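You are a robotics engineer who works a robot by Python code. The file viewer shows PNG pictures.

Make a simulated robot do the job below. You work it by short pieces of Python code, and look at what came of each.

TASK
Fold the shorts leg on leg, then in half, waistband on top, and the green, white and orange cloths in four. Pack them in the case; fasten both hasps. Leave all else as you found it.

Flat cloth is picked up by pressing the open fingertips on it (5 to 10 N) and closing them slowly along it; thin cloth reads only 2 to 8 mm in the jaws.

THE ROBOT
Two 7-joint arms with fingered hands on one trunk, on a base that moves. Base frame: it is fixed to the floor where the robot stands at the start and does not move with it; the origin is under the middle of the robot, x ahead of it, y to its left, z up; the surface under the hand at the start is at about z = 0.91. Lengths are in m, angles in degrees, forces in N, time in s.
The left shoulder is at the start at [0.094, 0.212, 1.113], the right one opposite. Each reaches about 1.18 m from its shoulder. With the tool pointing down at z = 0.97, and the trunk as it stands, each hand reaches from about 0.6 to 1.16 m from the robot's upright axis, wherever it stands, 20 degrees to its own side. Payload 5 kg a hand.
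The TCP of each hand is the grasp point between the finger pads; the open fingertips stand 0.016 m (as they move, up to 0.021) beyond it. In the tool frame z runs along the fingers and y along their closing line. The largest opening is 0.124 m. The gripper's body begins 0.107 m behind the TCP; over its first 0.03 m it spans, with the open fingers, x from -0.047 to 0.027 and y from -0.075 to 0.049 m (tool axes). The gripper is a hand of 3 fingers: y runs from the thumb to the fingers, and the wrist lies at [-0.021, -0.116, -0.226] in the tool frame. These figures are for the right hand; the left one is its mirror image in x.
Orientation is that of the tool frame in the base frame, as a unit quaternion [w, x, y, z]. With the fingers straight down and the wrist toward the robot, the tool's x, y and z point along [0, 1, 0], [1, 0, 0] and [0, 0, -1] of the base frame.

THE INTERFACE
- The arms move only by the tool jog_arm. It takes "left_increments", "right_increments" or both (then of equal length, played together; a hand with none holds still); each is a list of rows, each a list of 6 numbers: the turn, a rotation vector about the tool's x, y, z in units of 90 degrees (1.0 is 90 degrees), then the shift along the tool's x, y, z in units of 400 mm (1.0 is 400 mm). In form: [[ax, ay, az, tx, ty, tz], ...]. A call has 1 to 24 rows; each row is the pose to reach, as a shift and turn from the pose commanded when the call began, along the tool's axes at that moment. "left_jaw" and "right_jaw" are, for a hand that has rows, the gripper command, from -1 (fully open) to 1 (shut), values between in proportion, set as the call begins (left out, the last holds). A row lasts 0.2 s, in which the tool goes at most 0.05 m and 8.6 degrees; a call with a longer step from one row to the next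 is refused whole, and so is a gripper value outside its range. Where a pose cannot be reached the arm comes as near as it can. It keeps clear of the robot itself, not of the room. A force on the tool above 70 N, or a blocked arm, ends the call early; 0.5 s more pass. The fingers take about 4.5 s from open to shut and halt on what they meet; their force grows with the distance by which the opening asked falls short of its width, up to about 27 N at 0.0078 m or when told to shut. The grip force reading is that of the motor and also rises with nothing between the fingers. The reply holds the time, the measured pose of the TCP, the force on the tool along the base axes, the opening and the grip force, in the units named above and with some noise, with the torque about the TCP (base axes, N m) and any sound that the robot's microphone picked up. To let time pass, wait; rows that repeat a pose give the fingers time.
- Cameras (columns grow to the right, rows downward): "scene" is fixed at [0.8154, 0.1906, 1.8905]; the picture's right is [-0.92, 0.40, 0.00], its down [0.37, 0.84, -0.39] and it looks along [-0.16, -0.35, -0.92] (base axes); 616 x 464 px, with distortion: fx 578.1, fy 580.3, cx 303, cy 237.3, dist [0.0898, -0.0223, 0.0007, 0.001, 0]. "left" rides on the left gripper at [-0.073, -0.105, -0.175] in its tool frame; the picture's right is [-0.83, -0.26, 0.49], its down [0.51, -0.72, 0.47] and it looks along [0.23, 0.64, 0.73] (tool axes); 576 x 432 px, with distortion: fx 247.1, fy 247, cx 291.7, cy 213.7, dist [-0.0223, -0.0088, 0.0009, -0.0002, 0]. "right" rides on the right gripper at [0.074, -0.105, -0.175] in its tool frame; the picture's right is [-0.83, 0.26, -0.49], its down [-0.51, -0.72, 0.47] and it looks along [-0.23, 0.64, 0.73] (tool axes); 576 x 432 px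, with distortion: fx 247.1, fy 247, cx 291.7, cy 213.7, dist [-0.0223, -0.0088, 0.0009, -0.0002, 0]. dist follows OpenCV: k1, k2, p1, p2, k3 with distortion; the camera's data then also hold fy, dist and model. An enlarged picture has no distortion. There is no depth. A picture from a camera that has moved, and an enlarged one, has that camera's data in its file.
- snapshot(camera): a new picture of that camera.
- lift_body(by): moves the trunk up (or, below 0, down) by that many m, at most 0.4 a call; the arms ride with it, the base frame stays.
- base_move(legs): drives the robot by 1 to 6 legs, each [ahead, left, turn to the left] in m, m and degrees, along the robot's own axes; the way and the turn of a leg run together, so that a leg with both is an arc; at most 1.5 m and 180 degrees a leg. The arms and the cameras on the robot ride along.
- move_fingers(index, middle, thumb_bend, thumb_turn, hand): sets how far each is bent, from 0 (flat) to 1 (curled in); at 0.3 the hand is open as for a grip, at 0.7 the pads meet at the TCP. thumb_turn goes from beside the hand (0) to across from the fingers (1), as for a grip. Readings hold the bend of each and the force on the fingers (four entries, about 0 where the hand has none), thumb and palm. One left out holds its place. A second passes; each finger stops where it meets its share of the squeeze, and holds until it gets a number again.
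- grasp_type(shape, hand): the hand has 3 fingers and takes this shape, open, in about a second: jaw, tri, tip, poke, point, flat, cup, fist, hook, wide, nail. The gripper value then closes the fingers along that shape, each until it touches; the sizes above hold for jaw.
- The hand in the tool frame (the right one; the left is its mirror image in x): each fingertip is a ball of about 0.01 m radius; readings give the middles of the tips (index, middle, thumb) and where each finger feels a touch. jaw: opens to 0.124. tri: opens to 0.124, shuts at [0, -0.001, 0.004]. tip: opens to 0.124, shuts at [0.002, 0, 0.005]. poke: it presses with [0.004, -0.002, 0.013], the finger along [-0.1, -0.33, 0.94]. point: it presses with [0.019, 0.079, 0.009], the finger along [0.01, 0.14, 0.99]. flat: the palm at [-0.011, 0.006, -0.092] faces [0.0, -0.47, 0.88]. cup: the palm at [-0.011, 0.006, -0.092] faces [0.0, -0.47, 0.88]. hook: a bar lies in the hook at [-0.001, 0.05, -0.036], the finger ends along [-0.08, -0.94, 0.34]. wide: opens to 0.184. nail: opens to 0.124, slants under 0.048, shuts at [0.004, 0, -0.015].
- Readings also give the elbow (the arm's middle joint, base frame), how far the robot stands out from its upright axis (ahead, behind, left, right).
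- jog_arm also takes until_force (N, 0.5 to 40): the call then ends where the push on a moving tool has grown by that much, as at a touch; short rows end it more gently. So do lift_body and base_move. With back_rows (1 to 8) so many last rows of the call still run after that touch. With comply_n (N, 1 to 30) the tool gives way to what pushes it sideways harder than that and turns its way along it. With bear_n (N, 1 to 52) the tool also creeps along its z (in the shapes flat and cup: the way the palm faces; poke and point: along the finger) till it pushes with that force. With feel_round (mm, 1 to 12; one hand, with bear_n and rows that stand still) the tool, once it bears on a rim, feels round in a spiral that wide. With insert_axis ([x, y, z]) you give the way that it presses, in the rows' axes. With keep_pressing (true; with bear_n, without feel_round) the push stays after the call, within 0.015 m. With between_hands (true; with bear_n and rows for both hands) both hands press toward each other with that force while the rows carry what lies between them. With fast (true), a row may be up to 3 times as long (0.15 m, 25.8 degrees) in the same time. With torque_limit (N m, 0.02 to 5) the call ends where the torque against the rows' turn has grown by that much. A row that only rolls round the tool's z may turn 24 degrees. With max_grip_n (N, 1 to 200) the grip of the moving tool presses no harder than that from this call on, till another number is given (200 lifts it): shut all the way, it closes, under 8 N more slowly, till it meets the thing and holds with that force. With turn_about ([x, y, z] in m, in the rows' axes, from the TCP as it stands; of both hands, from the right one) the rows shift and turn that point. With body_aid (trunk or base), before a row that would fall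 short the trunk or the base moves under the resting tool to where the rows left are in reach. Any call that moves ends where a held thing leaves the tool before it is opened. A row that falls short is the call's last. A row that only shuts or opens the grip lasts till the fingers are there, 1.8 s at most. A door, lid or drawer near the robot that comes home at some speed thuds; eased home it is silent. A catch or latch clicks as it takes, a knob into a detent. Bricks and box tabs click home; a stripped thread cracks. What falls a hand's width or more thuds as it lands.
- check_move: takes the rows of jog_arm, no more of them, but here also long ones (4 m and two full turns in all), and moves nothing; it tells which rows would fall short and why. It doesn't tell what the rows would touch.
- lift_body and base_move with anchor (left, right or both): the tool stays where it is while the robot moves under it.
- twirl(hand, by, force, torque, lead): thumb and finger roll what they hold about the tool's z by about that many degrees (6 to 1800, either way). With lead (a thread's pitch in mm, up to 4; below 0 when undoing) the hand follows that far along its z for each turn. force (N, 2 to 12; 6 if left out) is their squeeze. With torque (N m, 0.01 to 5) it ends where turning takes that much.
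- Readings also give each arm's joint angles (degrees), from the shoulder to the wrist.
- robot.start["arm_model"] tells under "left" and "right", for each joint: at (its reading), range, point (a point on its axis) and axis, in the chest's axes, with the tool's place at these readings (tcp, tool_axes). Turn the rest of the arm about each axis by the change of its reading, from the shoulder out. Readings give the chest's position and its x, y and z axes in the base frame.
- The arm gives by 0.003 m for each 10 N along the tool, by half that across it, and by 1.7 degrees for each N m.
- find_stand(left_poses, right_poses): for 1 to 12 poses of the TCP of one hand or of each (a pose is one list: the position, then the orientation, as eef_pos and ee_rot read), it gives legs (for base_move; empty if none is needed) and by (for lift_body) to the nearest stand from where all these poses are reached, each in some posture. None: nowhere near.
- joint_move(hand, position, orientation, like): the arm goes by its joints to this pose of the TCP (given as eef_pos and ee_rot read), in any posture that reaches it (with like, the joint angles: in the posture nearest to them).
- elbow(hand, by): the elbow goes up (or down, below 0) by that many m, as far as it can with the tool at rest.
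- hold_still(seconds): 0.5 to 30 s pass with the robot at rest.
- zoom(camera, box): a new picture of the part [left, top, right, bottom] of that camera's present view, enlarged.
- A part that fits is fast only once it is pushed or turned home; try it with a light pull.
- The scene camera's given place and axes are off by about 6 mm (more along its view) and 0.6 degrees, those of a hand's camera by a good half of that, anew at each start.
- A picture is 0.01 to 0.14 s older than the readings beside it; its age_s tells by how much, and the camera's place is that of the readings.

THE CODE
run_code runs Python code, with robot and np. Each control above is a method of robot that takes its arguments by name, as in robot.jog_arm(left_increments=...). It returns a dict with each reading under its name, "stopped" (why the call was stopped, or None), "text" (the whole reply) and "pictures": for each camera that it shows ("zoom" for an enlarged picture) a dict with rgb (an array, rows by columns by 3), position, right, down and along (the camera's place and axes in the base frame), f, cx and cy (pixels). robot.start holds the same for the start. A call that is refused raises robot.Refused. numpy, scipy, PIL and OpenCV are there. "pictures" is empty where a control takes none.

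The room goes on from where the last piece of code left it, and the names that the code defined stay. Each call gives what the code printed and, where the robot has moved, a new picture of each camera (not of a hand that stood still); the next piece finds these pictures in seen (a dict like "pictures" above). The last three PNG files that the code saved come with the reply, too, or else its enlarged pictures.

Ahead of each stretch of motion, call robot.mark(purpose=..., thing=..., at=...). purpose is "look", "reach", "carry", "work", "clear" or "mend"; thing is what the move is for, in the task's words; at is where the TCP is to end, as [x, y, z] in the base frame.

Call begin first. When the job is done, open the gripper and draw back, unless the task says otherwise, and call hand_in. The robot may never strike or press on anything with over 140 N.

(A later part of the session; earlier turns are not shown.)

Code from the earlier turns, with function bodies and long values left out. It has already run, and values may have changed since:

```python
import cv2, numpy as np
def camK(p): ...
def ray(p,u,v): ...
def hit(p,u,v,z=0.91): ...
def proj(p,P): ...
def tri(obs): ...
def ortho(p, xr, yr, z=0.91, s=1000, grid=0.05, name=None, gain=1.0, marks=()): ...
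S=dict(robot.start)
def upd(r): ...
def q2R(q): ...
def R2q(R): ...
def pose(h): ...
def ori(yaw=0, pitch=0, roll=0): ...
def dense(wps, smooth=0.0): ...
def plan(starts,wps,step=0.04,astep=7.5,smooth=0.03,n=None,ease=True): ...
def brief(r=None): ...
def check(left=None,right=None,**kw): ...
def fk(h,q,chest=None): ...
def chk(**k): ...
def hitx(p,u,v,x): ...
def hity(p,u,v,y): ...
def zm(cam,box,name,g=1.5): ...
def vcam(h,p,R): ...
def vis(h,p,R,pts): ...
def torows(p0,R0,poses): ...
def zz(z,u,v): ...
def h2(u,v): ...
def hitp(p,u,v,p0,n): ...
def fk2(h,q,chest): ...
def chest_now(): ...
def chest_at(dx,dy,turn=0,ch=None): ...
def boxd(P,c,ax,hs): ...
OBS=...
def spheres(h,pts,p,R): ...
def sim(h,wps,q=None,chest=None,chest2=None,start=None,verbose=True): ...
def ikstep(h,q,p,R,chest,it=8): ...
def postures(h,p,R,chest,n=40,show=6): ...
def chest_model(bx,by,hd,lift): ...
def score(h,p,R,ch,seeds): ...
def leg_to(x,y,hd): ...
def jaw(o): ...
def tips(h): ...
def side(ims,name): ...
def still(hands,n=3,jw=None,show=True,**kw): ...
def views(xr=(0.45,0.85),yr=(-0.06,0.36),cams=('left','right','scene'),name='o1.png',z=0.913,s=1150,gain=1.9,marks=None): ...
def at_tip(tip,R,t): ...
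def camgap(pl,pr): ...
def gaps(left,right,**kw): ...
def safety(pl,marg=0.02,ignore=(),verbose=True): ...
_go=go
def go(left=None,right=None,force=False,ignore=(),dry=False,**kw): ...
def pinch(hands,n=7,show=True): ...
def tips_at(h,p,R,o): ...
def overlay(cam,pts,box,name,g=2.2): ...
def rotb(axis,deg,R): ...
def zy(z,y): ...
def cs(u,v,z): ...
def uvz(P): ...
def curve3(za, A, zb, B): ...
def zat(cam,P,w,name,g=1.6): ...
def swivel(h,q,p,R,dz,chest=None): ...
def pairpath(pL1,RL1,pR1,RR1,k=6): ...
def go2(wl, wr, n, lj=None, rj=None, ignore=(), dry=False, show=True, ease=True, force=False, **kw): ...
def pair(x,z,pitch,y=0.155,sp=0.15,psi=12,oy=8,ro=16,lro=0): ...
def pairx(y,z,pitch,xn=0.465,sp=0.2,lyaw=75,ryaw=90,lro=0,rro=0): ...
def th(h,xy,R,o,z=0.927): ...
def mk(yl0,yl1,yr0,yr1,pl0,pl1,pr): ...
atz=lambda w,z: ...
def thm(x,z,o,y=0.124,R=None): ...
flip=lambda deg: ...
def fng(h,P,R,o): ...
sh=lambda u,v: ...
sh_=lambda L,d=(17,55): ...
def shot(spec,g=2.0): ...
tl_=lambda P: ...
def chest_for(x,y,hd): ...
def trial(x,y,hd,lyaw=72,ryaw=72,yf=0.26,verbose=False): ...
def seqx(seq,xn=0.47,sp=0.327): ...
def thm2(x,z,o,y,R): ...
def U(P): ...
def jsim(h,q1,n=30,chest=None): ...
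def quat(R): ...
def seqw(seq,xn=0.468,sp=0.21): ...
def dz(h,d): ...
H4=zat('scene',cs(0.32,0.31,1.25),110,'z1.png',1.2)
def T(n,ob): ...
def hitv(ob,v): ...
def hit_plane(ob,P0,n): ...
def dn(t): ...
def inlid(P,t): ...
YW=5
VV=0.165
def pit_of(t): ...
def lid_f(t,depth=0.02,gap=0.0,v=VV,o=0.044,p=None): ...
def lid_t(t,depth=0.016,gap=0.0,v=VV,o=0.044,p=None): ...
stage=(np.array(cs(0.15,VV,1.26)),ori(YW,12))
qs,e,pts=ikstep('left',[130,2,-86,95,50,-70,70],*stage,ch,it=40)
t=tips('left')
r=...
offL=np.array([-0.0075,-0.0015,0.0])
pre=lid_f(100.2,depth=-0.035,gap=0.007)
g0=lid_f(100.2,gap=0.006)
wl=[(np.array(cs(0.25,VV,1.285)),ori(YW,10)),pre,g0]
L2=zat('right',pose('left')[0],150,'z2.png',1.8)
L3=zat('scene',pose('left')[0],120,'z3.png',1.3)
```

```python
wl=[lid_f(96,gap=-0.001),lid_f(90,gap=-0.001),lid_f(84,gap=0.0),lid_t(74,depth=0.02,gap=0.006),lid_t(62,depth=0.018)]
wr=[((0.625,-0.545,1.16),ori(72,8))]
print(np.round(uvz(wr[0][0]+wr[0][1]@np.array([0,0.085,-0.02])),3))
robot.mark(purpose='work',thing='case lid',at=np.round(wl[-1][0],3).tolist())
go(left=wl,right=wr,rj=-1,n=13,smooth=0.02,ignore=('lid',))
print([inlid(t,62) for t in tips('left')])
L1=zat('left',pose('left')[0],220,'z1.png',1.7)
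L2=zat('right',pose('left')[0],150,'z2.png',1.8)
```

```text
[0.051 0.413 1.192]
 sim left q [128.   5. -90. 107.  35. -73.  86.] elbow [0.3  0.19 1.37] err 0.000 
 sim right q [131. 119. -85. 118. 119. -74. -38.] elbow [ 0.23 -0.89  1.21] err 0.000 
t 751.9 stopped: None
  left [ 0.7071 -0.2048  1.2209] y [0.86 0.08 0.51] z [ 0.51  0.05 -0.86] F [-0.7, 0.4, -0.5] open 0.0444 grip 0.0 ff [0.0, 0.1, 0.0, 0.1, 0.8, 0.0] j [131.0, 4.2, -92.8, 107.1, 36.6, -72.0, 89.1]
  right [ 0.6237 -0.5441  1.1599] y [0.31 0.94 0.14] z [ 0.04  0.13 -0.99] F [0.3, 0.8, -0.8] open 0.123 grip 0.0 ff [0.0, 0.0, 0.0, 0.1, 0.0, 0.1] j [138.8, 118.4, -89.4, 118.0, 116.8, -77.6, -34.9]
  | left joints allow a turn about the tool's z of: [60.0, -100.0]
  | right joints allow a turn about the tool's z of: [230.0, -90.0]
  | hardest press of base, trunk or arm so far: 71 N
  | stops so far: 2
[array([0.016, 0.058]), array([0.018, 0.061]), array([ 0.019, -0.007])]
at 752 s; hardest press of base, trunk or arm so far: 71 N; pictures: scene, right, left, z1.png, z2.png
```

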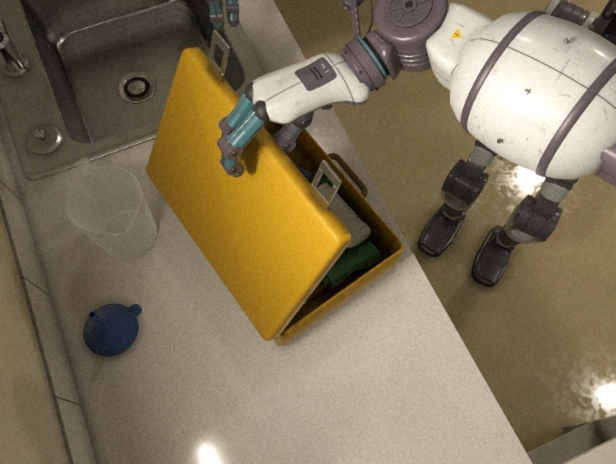

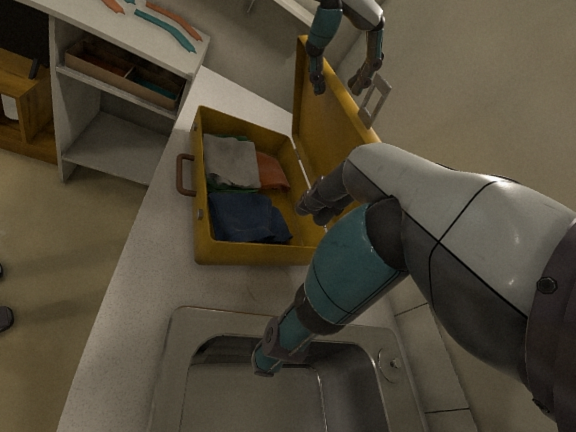

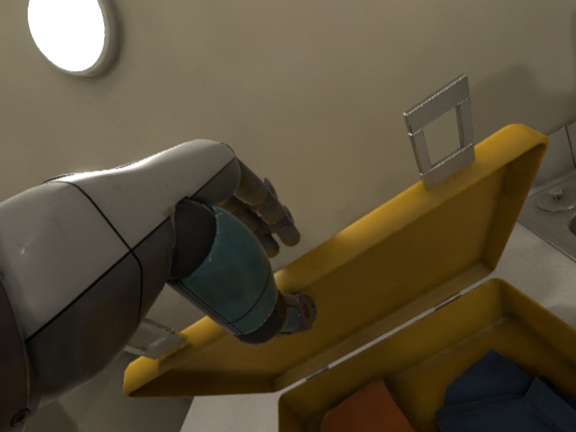

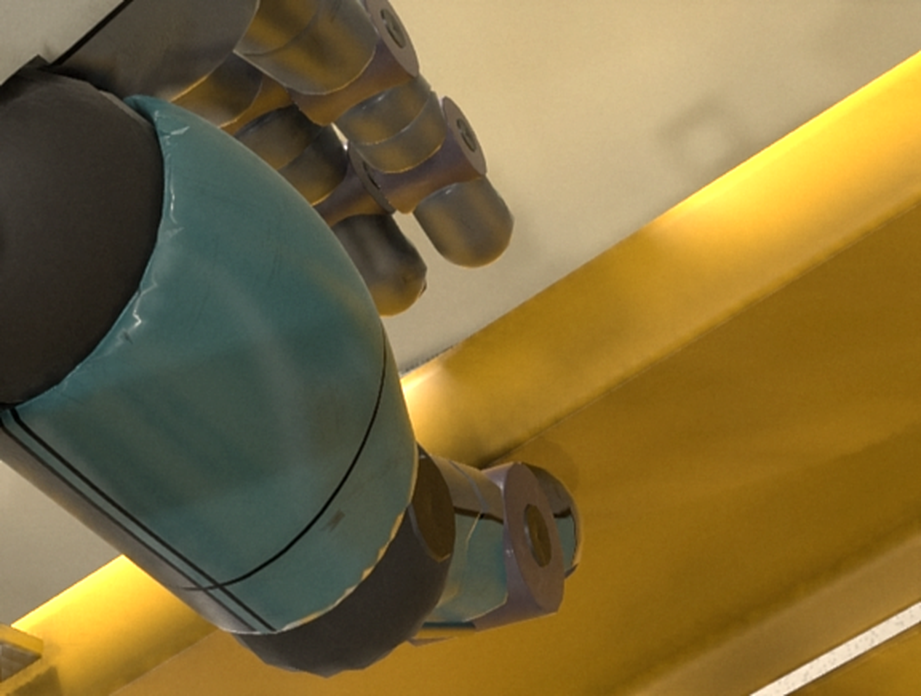

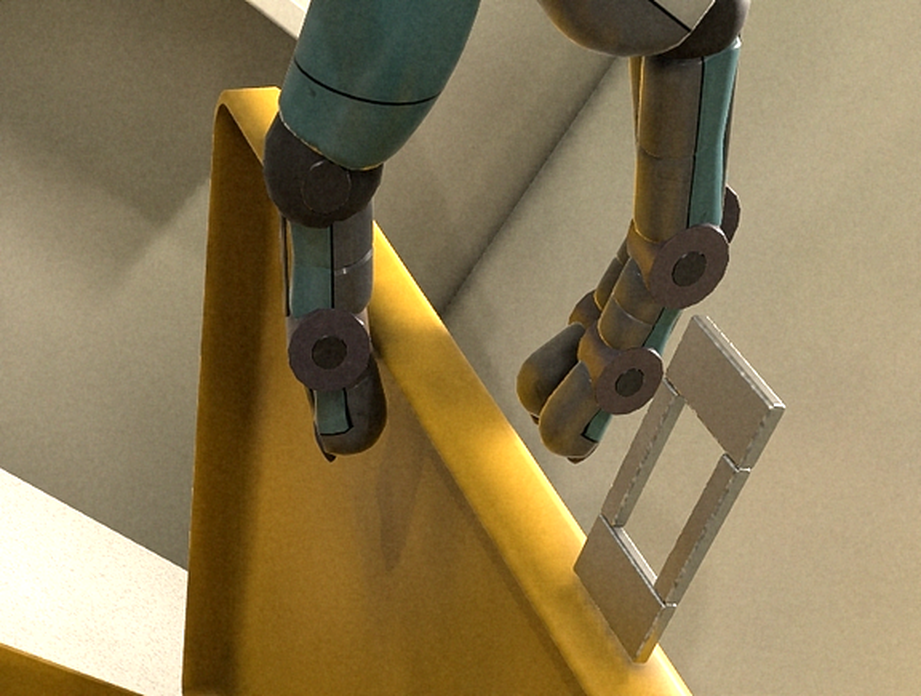

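```python
wl=[lid_t(t,depth=d) for t,d in ((54,0.017),(46,0.017),(38,0.016),(30,0.016),(22,0.015),(15,0.014),(10,0.012),(7,0.010))]
robot.mark(purpose='work',thing='case lid',at=np.round(wl[-1][0],3).tolist())
cm=robot.check_move(left_increments=torows(*pose('left'),wl));print(cm['text'][:300])
go(left=wl,n=14,smooth=0.01,ignore=('lid','case'))
print([np.round(uvz(t-offL),3) for t in tips('left')])
L1=zat('left',pose('left')[0],220,'z1.png',1.7)
L2=zat('right',pose('left')[0],110,'z2.png',1.8)
```

```text
every row is in reach
left fingertips at the last pose, as now bent (base frame): [[0.589, -0.239, 1.059], [0.587, -0.215, 1.059], [0.551, -0.234, 1.005]]
 sim left q [ 109.    3. -114.  127.  -20.  -99.  105.] elbow [0.31 0.19 1.2 ] err 0.000 
t 755.2 stopped: None
  left [ 0.5669 -0.2326  1.0358] y [0.56 0.05 0.83] z [ 0.83  0.07 -0.56] F [-0.2, 0.3, -0.3] open 0.0432 grip 0.0 ff [0.0, 0.0, 0.0, 0.1, 1.8, 0.0] j [106.3, 3.9, -112.9, 126.4, -22.5, -98.0, 103.0]
  right [ 0.6239 -0.5443  1.1597] y [0.31 0.94 0.14] z [ 0.04  0.13 -0.99] F [0.0, -0.1, -0.7] open 0.123 grip 0.1 ff [0.0, 0.0, 0.0, 0.0, 0.1, 0.0] j [138.7, 118.5, -89.6, 118.0, 116.7, -77.4, -35.1]
  | left joints allow a turn about the tool's z of: [130.0, -100.0]
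  | hardest press of base, trunk or arm so far: 71 N
  | stops so far: 2
[array([0.047, 0.177, 1.06 ]), array([0.05 , 0.153, 1.059]), array([0.011, 0.164, 1.006])]
at 755 s; hardest press of base, trunk or arm so far: 71 N; pictures: scene, left, z1.png, z2.png
```

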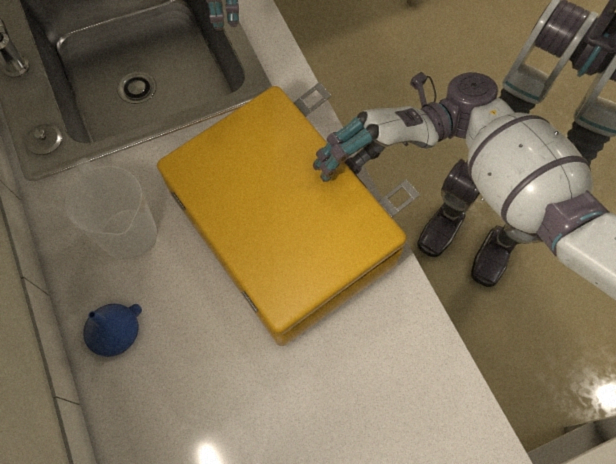

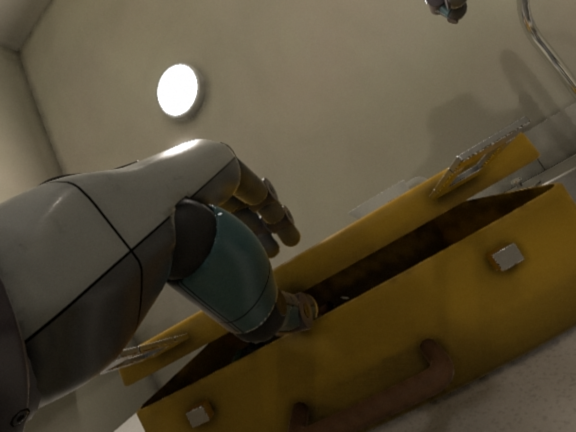

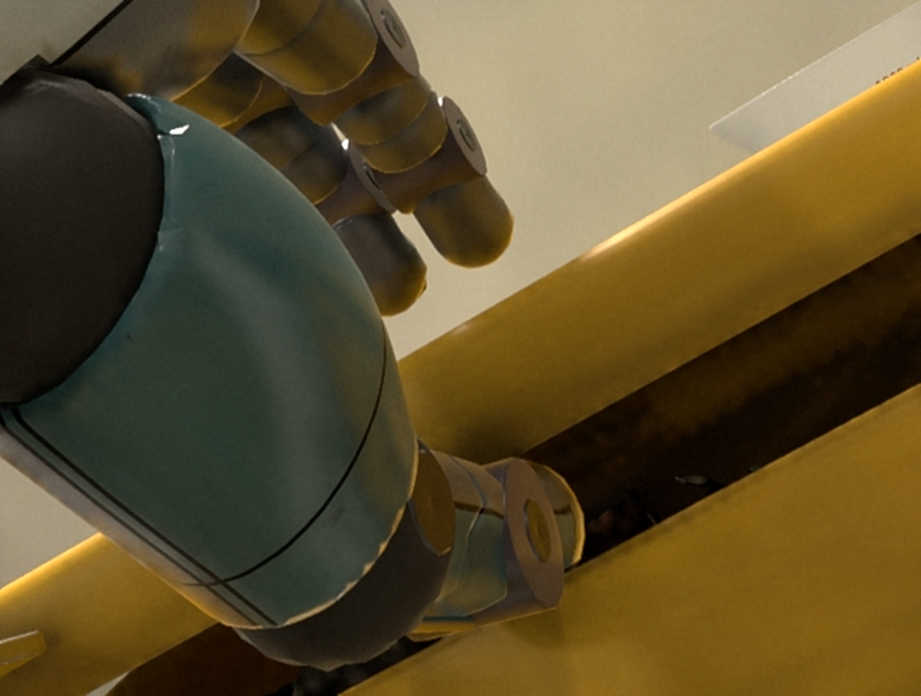

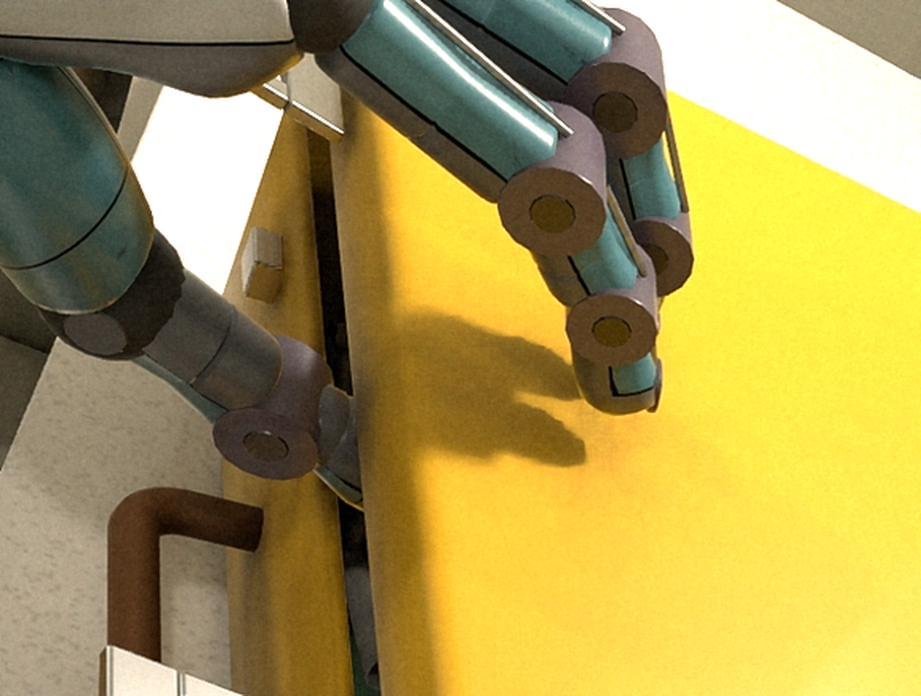

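```python
def thc(u,z,v=VV,p=57,o=0.044,yaw=YW):return at_tip(np.array(cs(u,v,z))+offL,ori(yaw,p),(0,-(o/2+0.01),0.0035))
wl=[thc(0.002,1.0005),thc(-0.006,0.9965),thc(-0.0105,0.990),thc(-0.016,0.985),thc(-0.023,0.985)]
robot.mark(purpose='work',thing='case lid',at=np.round(wl[-1][0],3).tolist())
r=go(left=wl,n=10,smooth=0.003,ignore=('lid','case'));print(r['text'][-400:])
del OBS['lid']
OBS['case']=(np.array([0.6787,-0.227,0.9615]),OBS['case'][1],np.array([0.13,0.186,0.0515]))
L1=zm('left',[0,0,576,432],'z1.png',2.0)
L2=zat('right',cs(0.0,0.18,0.99),200,'z2.png',1.7)
L3=zat('scene',cs(0.05,0.18,0.99),280,'z3.png',1.3)
```

```text
sim left q [  95.    7. -110.  128.  -33.  -98.   94.] elbow [0.27 0.2  1.09] err 0.000 
t 757.9 stopped: None
  left [ 0.5329 -0.2406  1.0289] y [0.54 0.05 0.84] z [ 0.84  0.07 -0.54] F [8.6, 2.1, 40.3] open 0.0558 grip 0.1 ff [0.1, 0.0, 0.0, 0.0, 51.5, 0.1] j [88.8, 8.7, -104.0, 129.1, -35.5, -93.3, 86.7]
  right [ 0.6221 -0.5444  1.1603] y [0.31 0.94 0.14] z [ 0.04  0.13 -0.99] F [-0.1, -0.3, -0.8] open 0.123 grip 0.1 ff [0.1, 0.0, 0.0, 0.1, 0.0, 0.0] j [138.7, 118.5, -89.7, 118.0, 116.7, -77.4, -35.1]
  | left joints allow a turn about the tool's z of: [130.0, -110.0]
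  | hardest press of base, trunk or arm so far: 71 N
  | stops so far: 2
 1.1859]
left joints allow a turn about the tool's z of: [130.0, -110.0]
trunk travel left (down, up): [-0.457, 0.107]
robot x, y, heading: [-0.0224, -0.2777, 34.2]
stands out: [0.59, 0.26, 0.34, 0.78]
chest position: [0.0113, -0.2548, 1.2735]
chest axes: [[0.7517, 0.5085, -0.42], [-0.5606, 0.8281, -0.0008], [0.3474, 0.2361, 0.9075]]
hardest press of base, trunk or arm so far: 71 N
stops so far: 2
at 758 s; hardest press of base, trunk or arm so far: 71 N; pictures: scene, left, z1.png, z2.png, z3.png
```

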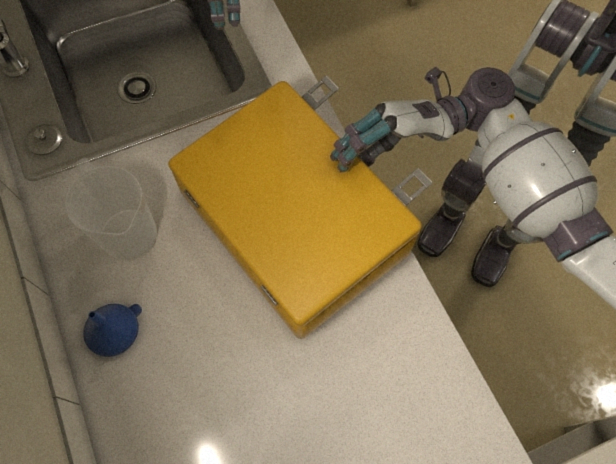

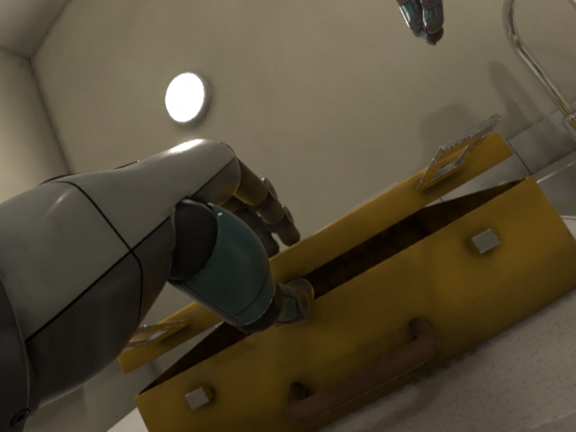

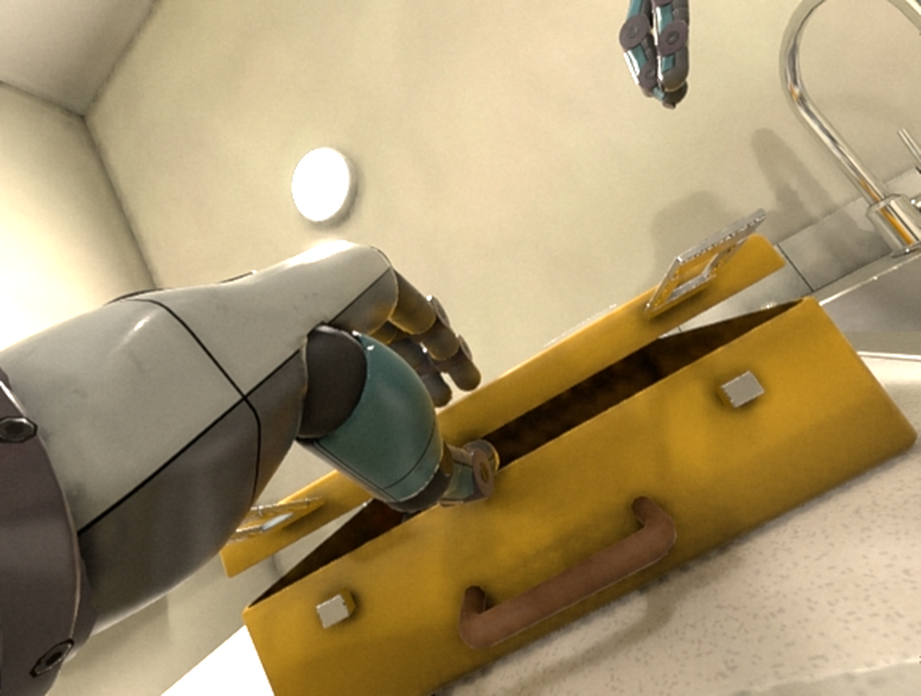

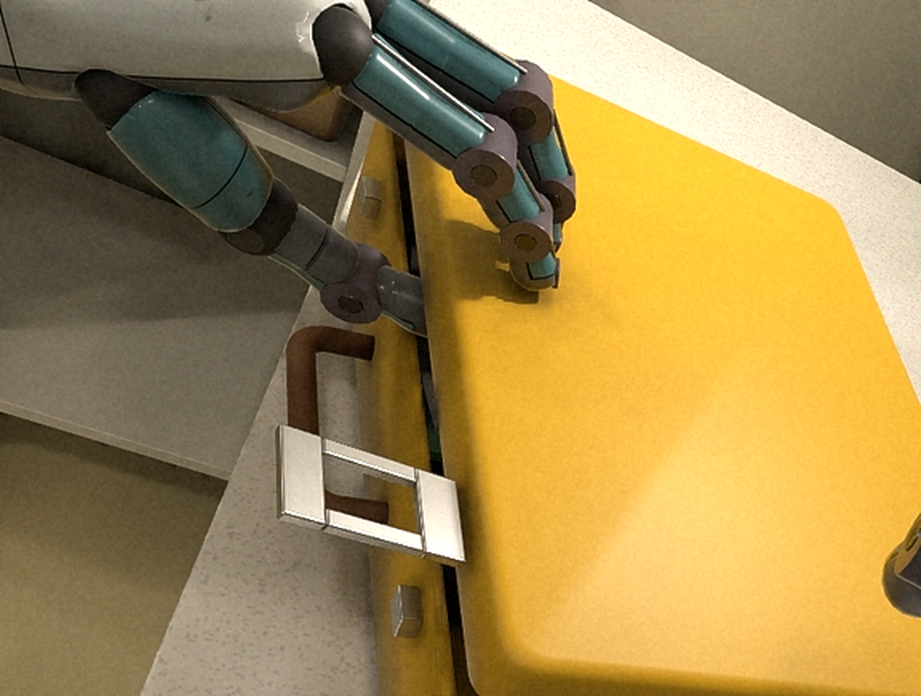

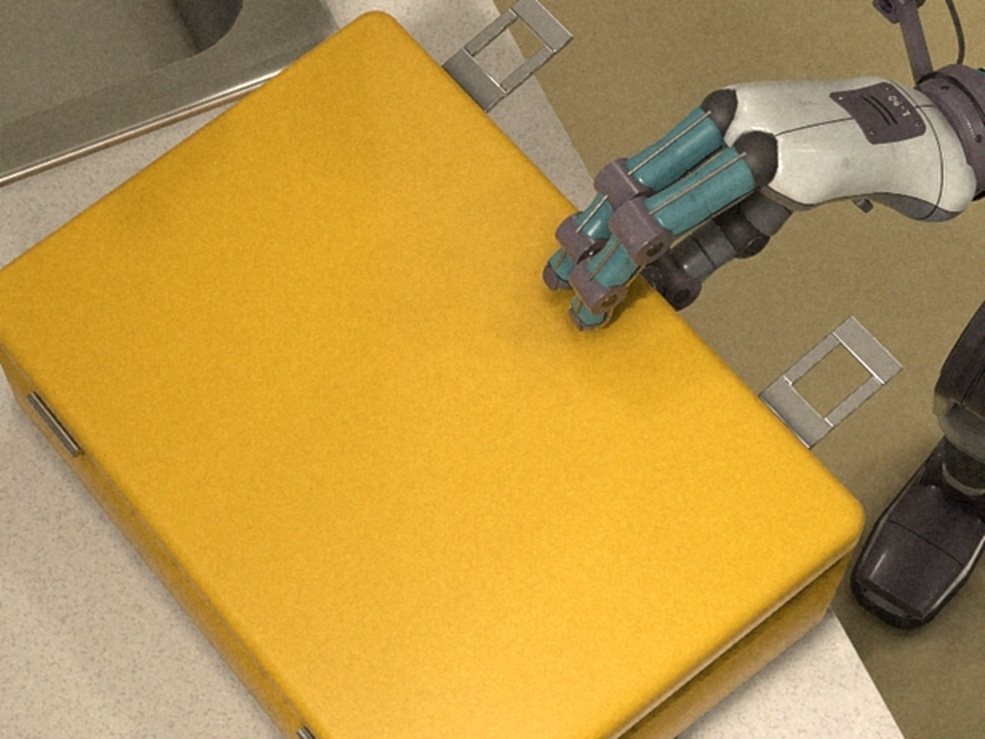

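```python
Uv=np.array(cs(1,0,0))-np.array(cs(0,0,0));Zv=np.array([0,0,1.])
cmd=wl[-1]
w2=[(cmd[0]+Uv*a+Zv*b,cmd[1]) for a,b in ((0.002,0.007),(0.026,0.008),(0.028,0.019))]
robot.mark(purpose='mend',thing='case',at=np.round(w2[-1][0],3).tolist())
r=_go(left=w2,starts={'left':cmd},n=9,smooth=0.003)
cmd=w2[-1]
print([np.round(uvz(t-offL),3) for t in tips('left')])
L1=zm('left',[0,0,576,432],'z1.png',2.0)
L2=zat('right',cs(0.0,0.18,0.99),120,'z2.png',1.7)
L3=zat('scene',cs(0.12,0.18,0.99),380,'z3.png',1.3)
```

```text
t 760.8 stopped: None
  left [ 0.56   -0.2355  1.0338] y [0.55 0.04 0.84] z [ 0.83  0.07 -0.55] F [-0.8, -0.5, 4.1] open 0.0387 grip 0.1 ff [0.1, 0.0, 0.1, 0.0, 6.7, 0.0] j [90.0, 8.8, -102.0, 126.9, -32.8, -90.4, 87.0]
  right [ 0.6236 -0.5445  1.1604] y [0.31 0.94 0.14] z [ 0.04  0.13 -0.99] F [0.3, 0.4, -0.7] open 0.123 grip 0.1 ff [0.0, 0.1, 0.1, 0.0, 0.0, 0.0] j [138.8, 118.4, -89.4, 118.0, 116.8, -77.6, -35.0]
  | left joints allow a turn about the tool's z of: [130.0, -100.0]
  | hardest press of base, trunk or arm so far: 71 N
  | stops so far: 2
[array([0.038, 0.18 , 1.056]), array([0.041, 0.155, 1.056]), array([0.005, 0.167, 1.008])]
at 761 s; hardest press of base, trunk or arm so far: 71 N; pictures: scene, left, z1.png, z2.png, z3.png
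```

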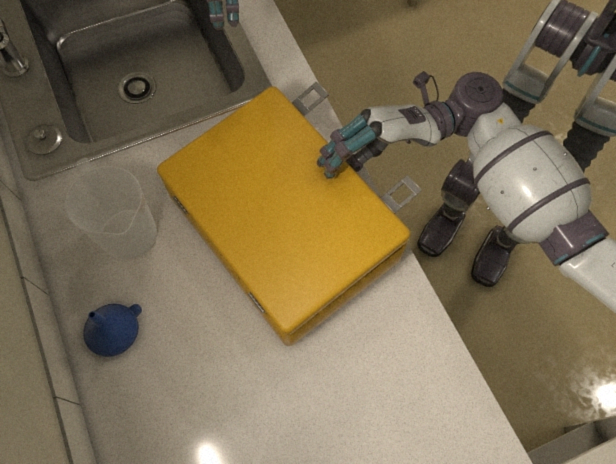

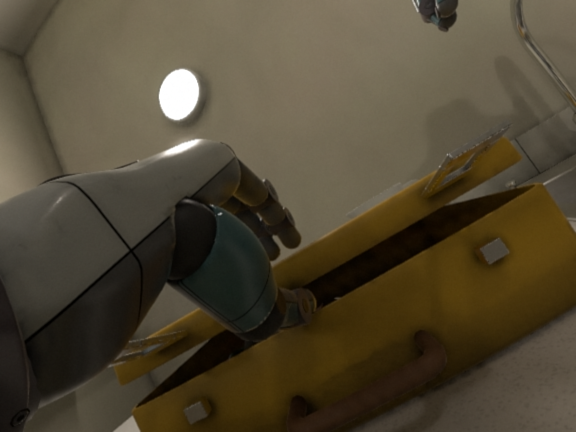

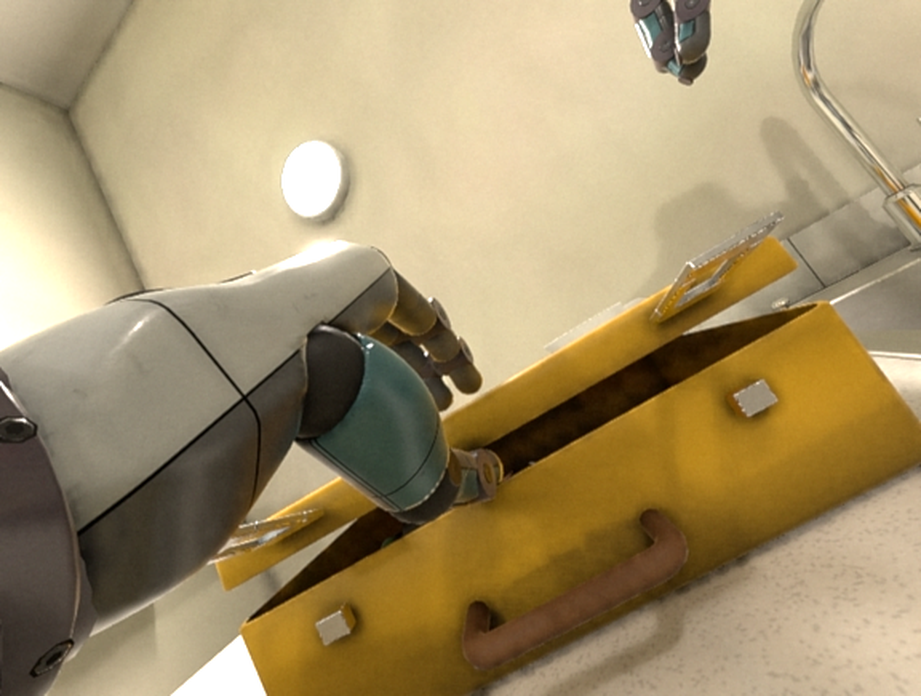

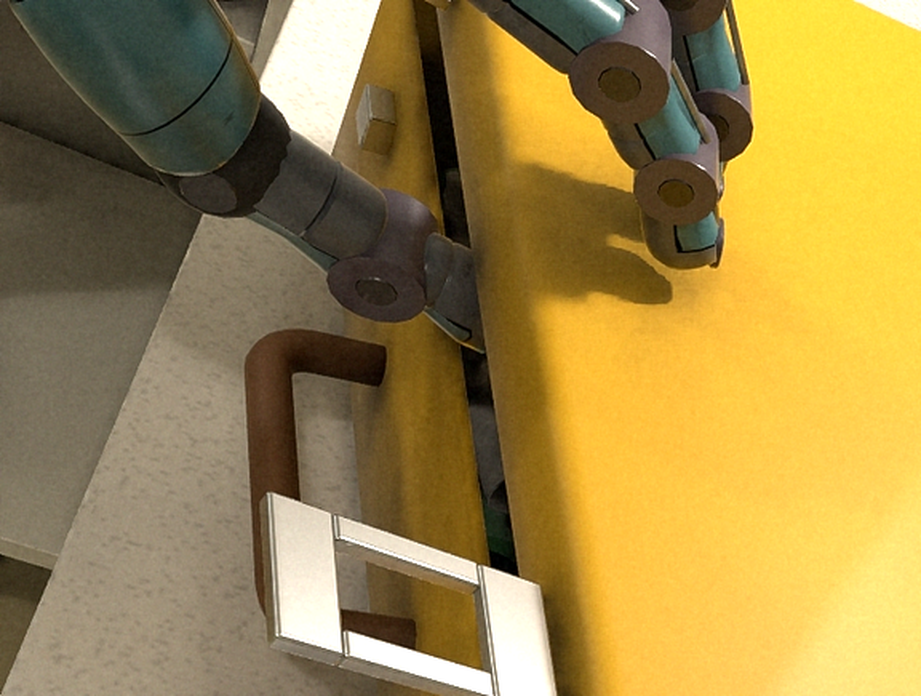

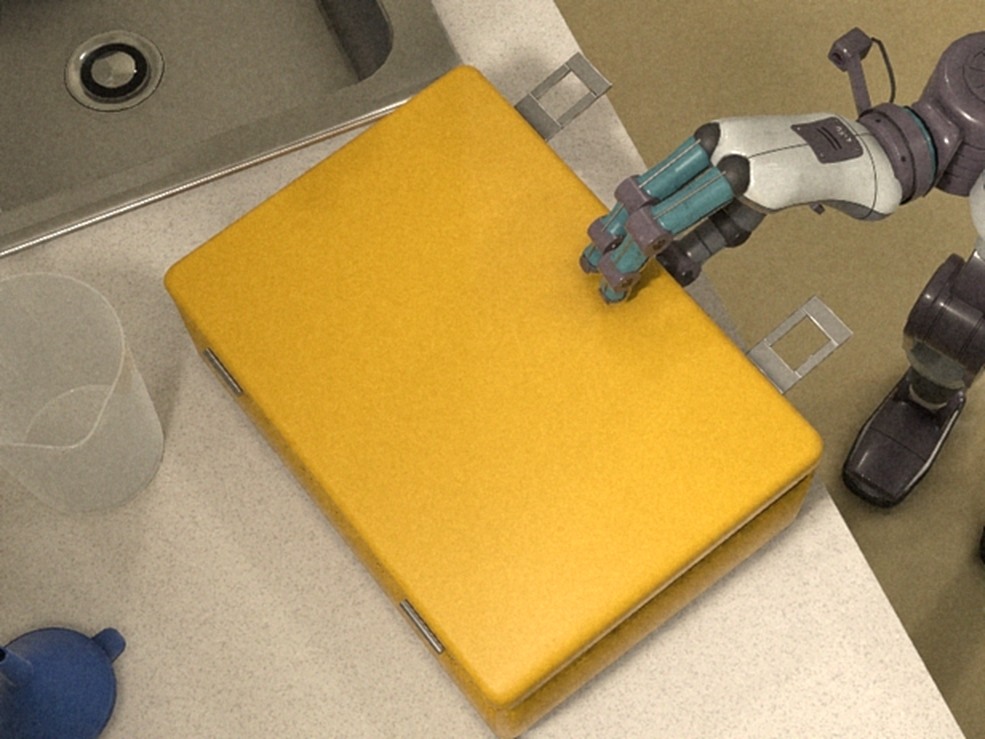

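```python
p,R=pose('left');print(S['left_touch'],S['left_fingertips'],S['left_bend'])
for tch in S['left_touch']:
    if tch is not None: print(np.round(uvz(p+R@np.array(tch)-offL),4))
L4=zat('left',tips('left')[2],110,'z1.png',2.4)
L5=zat('right',tips('left')[2],96,'z2.png',2.0)
for n,q in [('hinge1 a',(440,650)),('hinge1 b',(403,603)),('hinge2 a',(240,392)),('hinge2 b',(209,351))]:
    print(n,np.round(uvz(hit(*zz(L3,*q),0.987)),4))
for n,a,b in [('stud1 tl',(316,620),None),('stud2',(733,394),None)]:pass
T('stud1',[zz(L1,334,627),zz(L2,364,118)])
```

```text
[None, None, [-0.0009, -0.0362, 0.002]] [[-0.0094, 0.0302, 0.0052], [0.0157, 0.03, 0.005], [-0.0009, -0.0287, 0.0028]] [0.57, 0.57, 0.58, 1.0]
[0.    0.166 1.002]
hinge1 a [0.255 0.044 0.987]
hinge1 b [0.257 0.083 0.987]
hinge2 a [0.264 0.266 0.987]
hinge2 b [0.265 0.304 0.987]
stud1 [-0.015  0.055  0.968] [0.0044 0.0044]
at 761 s; hardest press of base, trunk or arm so far: 71 N; pictures: z1.png, z2.png
```

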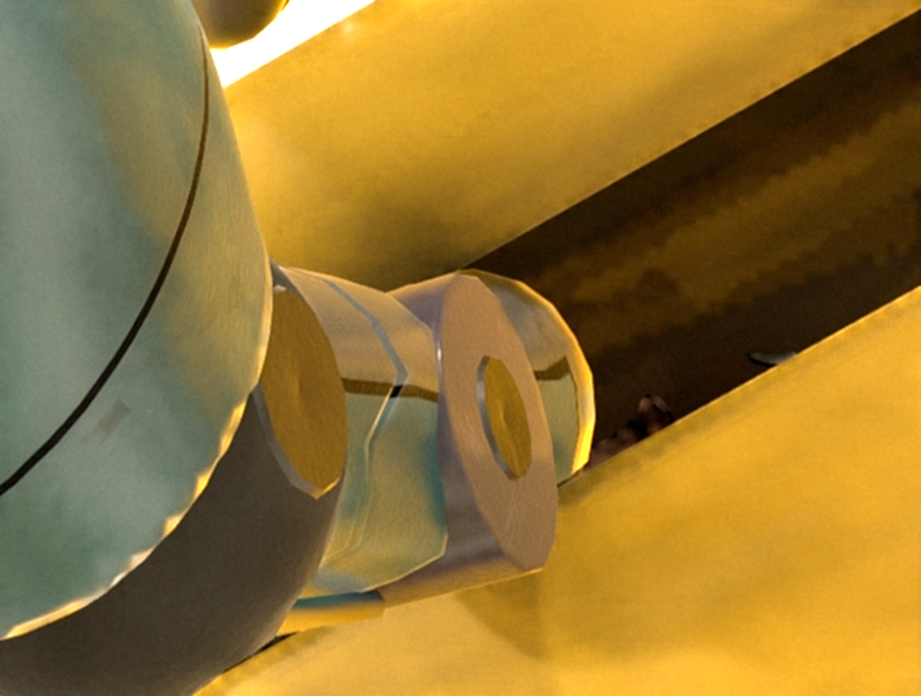

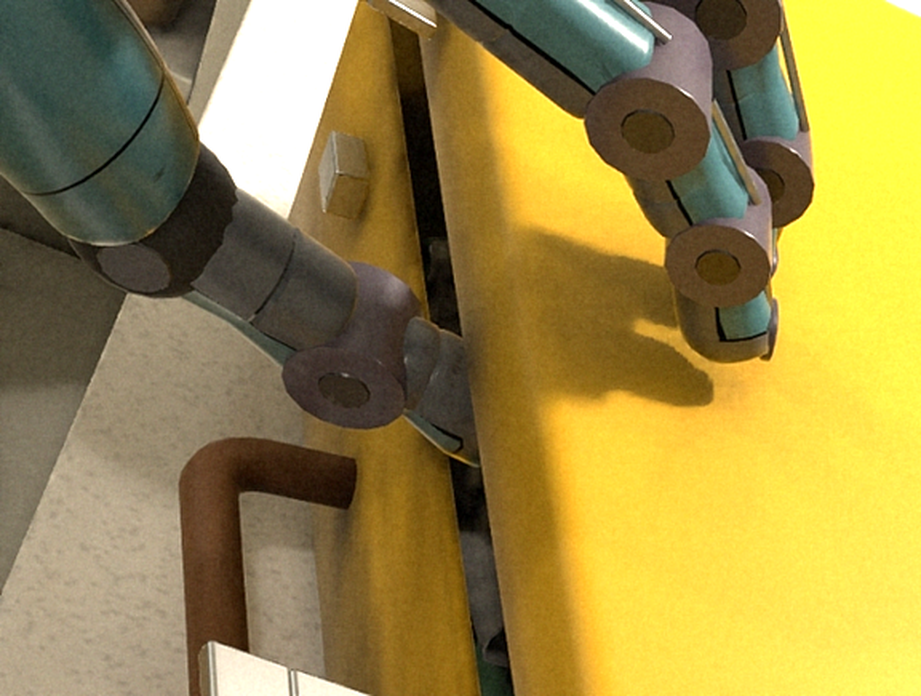

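```python
A2=np.array(cs(-0.0097,0.001,0.0));a2=np.radians(14.2);U2=np.array([np.cos(a2),np.sin(a2),0]);V2=np.array([np.sin(a2),-np.cos(a2),0])
def c2(u,v,z):return A2+U2*u+V2*v+Zv*z
def uv2(P):d=np.array(P)-A2;return np.round([d@U2,d@V2,d[2]],4)
print(uv2(hit(*zz(L3,421,626),0.987)),uv2(hit(*zz(L3,224,371),0.987)),uv2(tips('left')[2]-offL))
Rr=ori(95,0)
wr=[(c2(0.17,0.30,1.12),ori(88,3)),(c2(0.21,0.19,1.075),Rr),(c2(0.21,0.19,1.043),Rr)]
pl=plan({'right':pose('right')},{'right':wr});print([round(camgap(pose('left'),b),3) for b in pl['right']])
print(go(right=wr,dry=True,ignore=('case',)))
cmv=robot.check_move(right_increments=torows(*pose('right'),wr));print(cmv['text'][:300])
```

```text
[0.2632 0.073  0.987 ] [0.2629 0.2949 0.987 ] [0.0085 0.1662 1.0083]
[0.265, 0.244, 0.226, 0.207, 0.191, 0.179, 0.172, 0.163, 0.153, 0.149, 0.149, 0.147]
 sim right q [121.  73. -97. 100. 115. -59. -41.] elbow [ 0.54 -0.69  1.28] err 0.000 
True
every row is in reach
right fingertips at the last pose, as now bent (base frame): [[0.74, -0.141, 1.039], [0.763, -0.136, 1.038], [0.761, -0.282, 1.041]]
at 761 s; hardest press of base, trunk or arm so far: 71 N; pictures: scene
```

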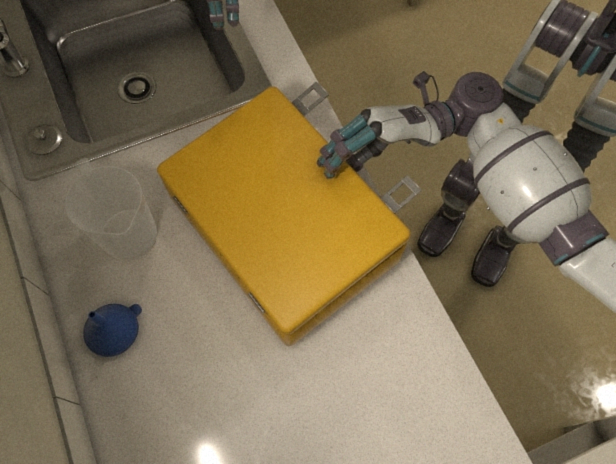

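```python
Rr=ori(95,1.0)
wr=[(c2(0.17,0.30,1.12),ori(88,3)),(c2(0.21,0.19,1.075),Rr),(c2(0.21,0.19,1.046),Rr)]
robot.mark(purpose='reach',thing='case',at=np.round(c2(0.21,0.19,1.033),3).tolist())
go(right=wr,ignore=('case',),show=False)
r=_go(right=[(c2(0.21,0.19,1.02),Rr)],n=5,ease=False,until_force=3,show=False)
r=still(['right'],n=4,bear_n=10,keep_pressing=True)
print([uv2(t) for t in tips('right')],uv2(tips('left')[2]-offL))
```

```text
sim right q [121.  73. -97. 100. 116. -58. -41.] elbow [ 0.54 -0.69  1.28] err 0.000 
t 766.3 stopped: None
  left [ 0.5591 -0.2349  1.0394] y [0.54 0.04 0.84] z [ 0.83  0.07 -0.55] F [-1.0, 0.2, 5.2] open 0.045 grip 0.0 ff [0.1, 0.1, 0.0, 0.0, 11.8, 0.0] j [90.2, 8.8, -101.5, 127.2, -32.4, -90.4, 86.6]
  right [ 0.754  -0.2088  1.0366] y [-0.09  1.    0.02] z [ 0.01  0.02 -1.  ] F [-0.4, -0.5, 10.4] open 0.123 grip 0.0 ff [0.0, 4.0, 0.1, 0.0, 6.9, 0.0] j [126.0, 73.0, -104.0, 100.2, 117.1, -55.5, -42.7]
  | right joints allow a turn about the tool's z of: [190.0, -150.0]
  | hardest press of base, trunk or arm so far: 71 N
  | stops so far: 2
[array([0.2126, 0.1197, 1.0329]), array([0.235 , 0.1202, 1.0329]), array([0.1967, 0.2605, 1.0339])] [0.0058 0.1645 1.0082]
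at 766 s; hardest press of base, trunk or arm so far: 71 N; pictures: scene, right, left
```

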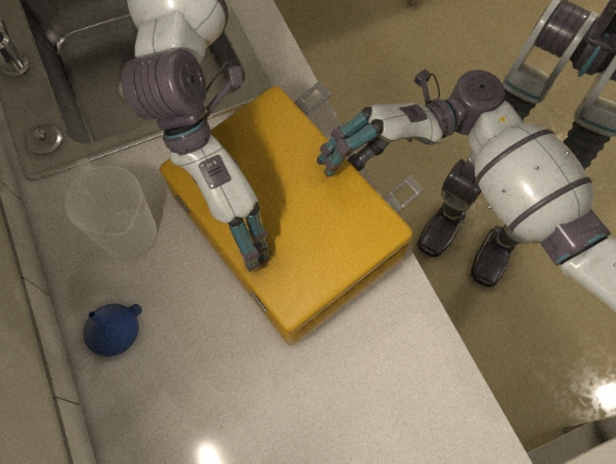

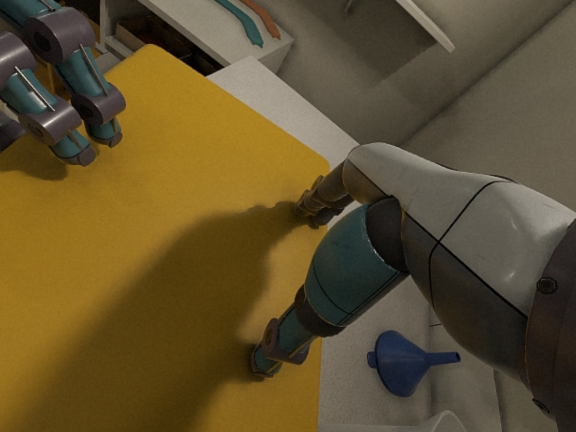

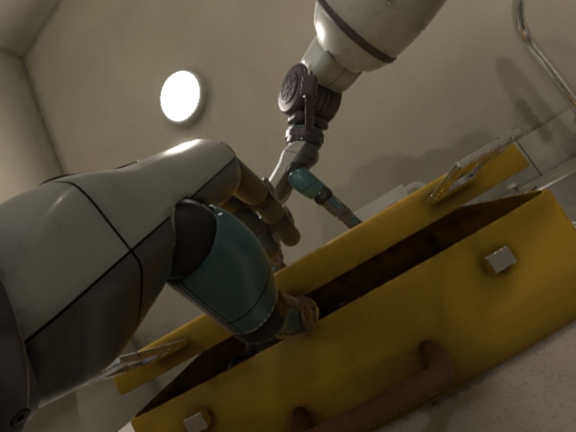

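```python
p,R=pose('left')
w2=[(p+U2*a+Zv*b,R) for a,b in ((0.0,0.007),(-0.011,0.0065))]
robot.mark(purpose='work',thing='case lid',at=np.round(w2[-1][0],3).tolist())
r=_go(left=w2,n=5,smooth=0.002)
p,R=pose('left');print(uv2(tips('left')[2]-offL),[uv2(p+R@np.array(t)-offL) for t in S['left_touch'] if t is not None])
L4=zat('left',tips('left')[2],130,'z1.png',2.4)
L5=zat('right',tips('left')[2],160,'z2.png',1.8)
```

```text
t 767.8 stopped: None
  left [ 0.5505 -0.2381  1.0428] y [0.54 0.04 0.84] z [ 0.84  0.07 -0.54] F [0.0, -0.1, -3.4] open 0.0453 grip 0.0 ff [0.0, 0.0, 0.1, 0.0, 3.3, 0.0] j [90.3, 8.6, -101.7, 128.5, -32.7, -91.8, 86.0]
  right [ 0.754  -0.2096  1.0364] y [-0.09  1.    0.01] z [ 0.    0.01 -1.  ] F [-1.8, -1.0, 9.7] open 0.1149 grip 0.1 ff [0.5, 1.8, 0.0, 0.1, 8.2, 0.1] j [126.2, 72.9, -104.0, 100.3, 116.7, -56.0, -42.1]
  | left joints allow a turn about the tool's z of: [130.0, -100.0]
  | hardest press of base, trunk or arm so far: 71 N
  | stops so far: 2
[-0.0033  0.165   1.0106] [array([-0.0049,  0.164 ,  1.0209])]
at 768 s; hardest press of base, trunk or arm so far: 71 N; pictures: scene, right, left, z1.png, z2.png
```

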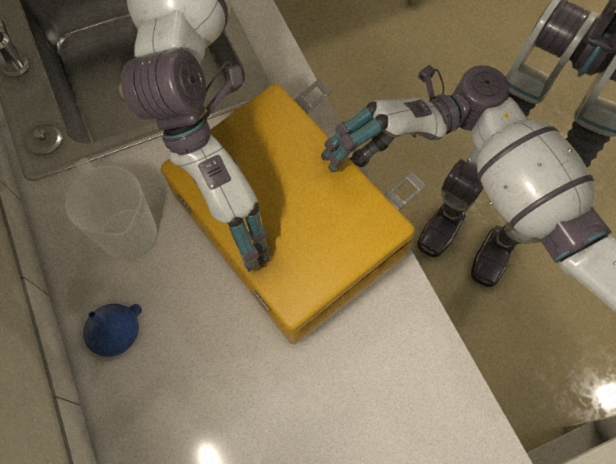

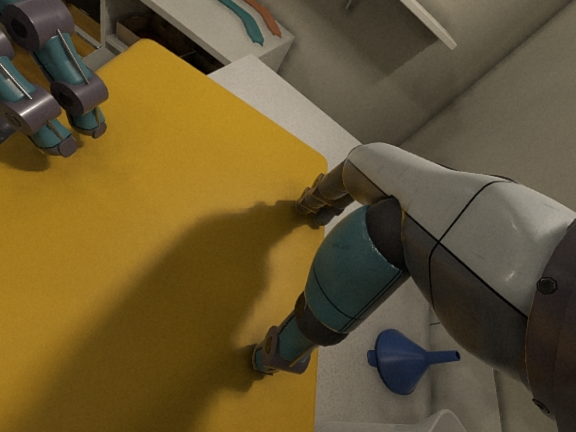

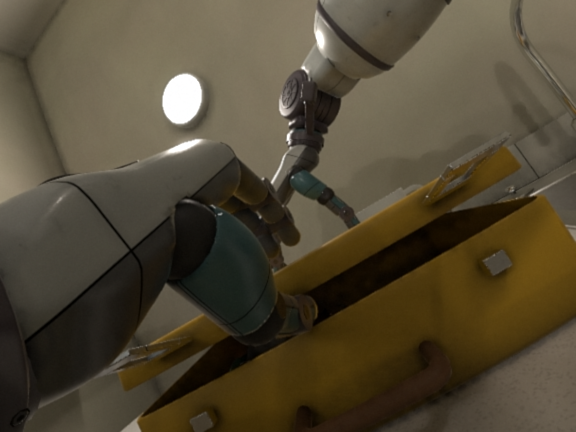

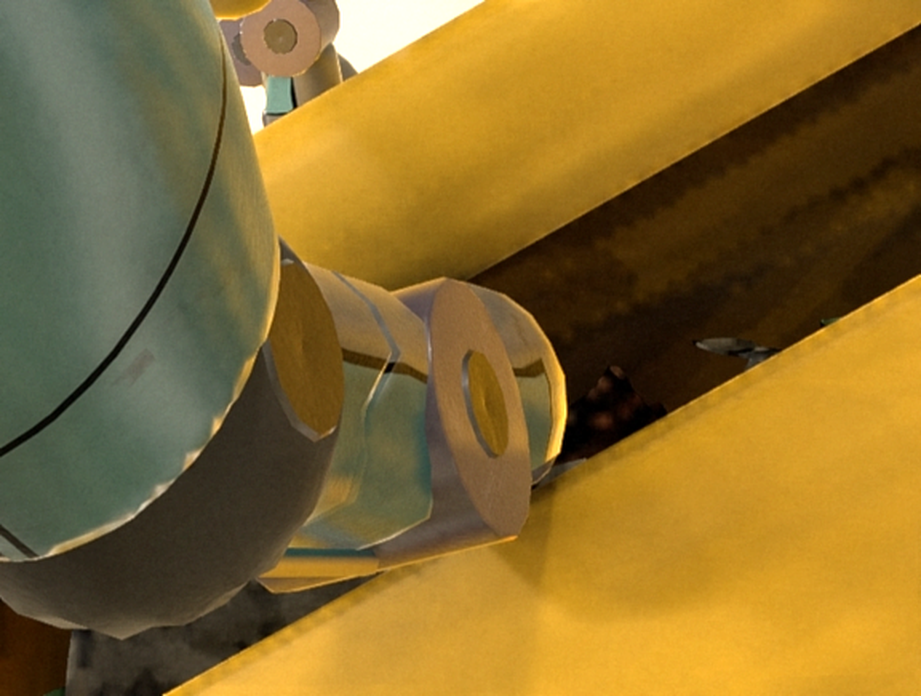

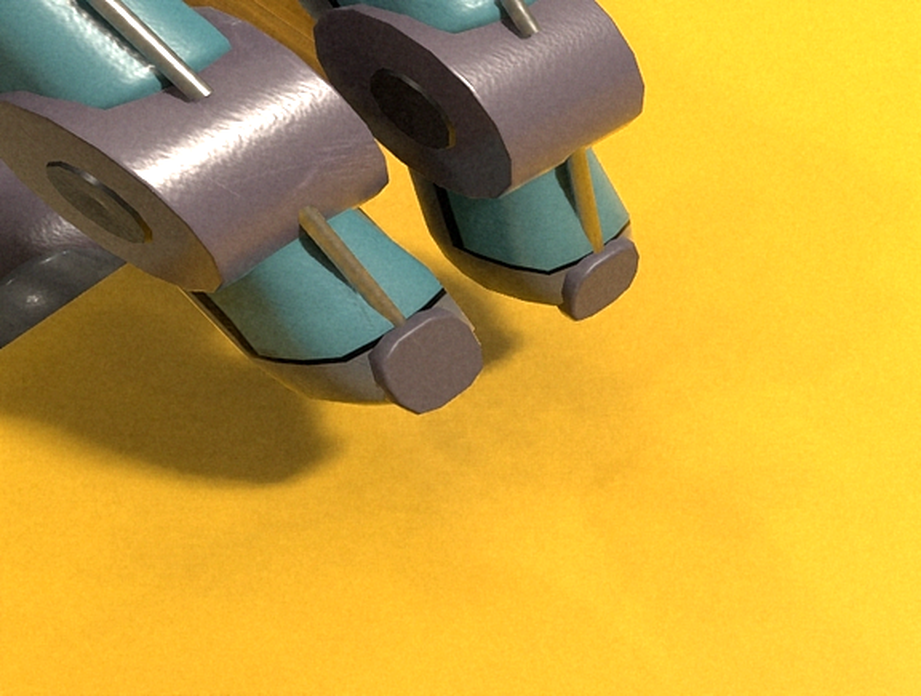

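```python
p,R=pose('left')
w2=[(p+U2*a+Zv*b,R) for a,b in ((-0.009,-0.001),(-0.014,-0.005),(-0.018,-0.011),(-0.026,-0.014))]
robot.mark(purpose='work',thing='case lid',at=np.round(w2[-1][0],3).tolist())
r=_go(left=w2,n=9,smooth=0.002,until_force=9)
print([l for l in r['text'].split('\n') if 'sound' in l or 'heard' in l])
p,R=pose('left');print(uv2(tips('left')[2]-offL),[uv2(p+R@np.array(t)-offL) for t in S['left_touch'] if t is not None])
L1=zm('left',[0,0,576,432],'z1.png',2.0)
L3=zat('scene',c2(0.10,0.18,0.99),380,'z3.png',1.3)
```

```text
t 771.2 stopped: None
  left [ 0.5247 -0.2443  1.0295] y [0.55 0.04 0.84] z [ 0.83  0.07 -0.55] F [-0.4, 0.1, 0.2] open 0.0441 grip 0.1 ff [0.0, 0.0, 0.0, 0.1, 0.0, 0.1] j [88.4, 8.5, -103.9, 130.3, -35.5, -94.2, 85.4]
  right [ 0.7541 -0.2092  1.0337] y [-0.1   1.    0.03] z [ 0.    0.03 -1.  ] F [-0.4, -2.7, 9.7] open 0.1131 grip 0.2 ff [0.0, 5.9, 0.0, 0.0, 4.1, 0.0] j [125.4, 73.1, -103.8, 100.1, 117.8, -55.2, -43.8]
  | left joints allow a turn about the tool's z of: [130.0, -110.0]
  | heard: thud
  | hardest press of base, trunk or arm so far: 71 N
  | stops so far: 2
['heard: thud']
[-0.0289  0.1647  0.9999] [array([-0.0315,  0.1637,  1.0077])]
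at 772 s; hardest press of base, trunk or arm so far: 71 N; pictures: scene, right, left, z1.png, z3.png
```

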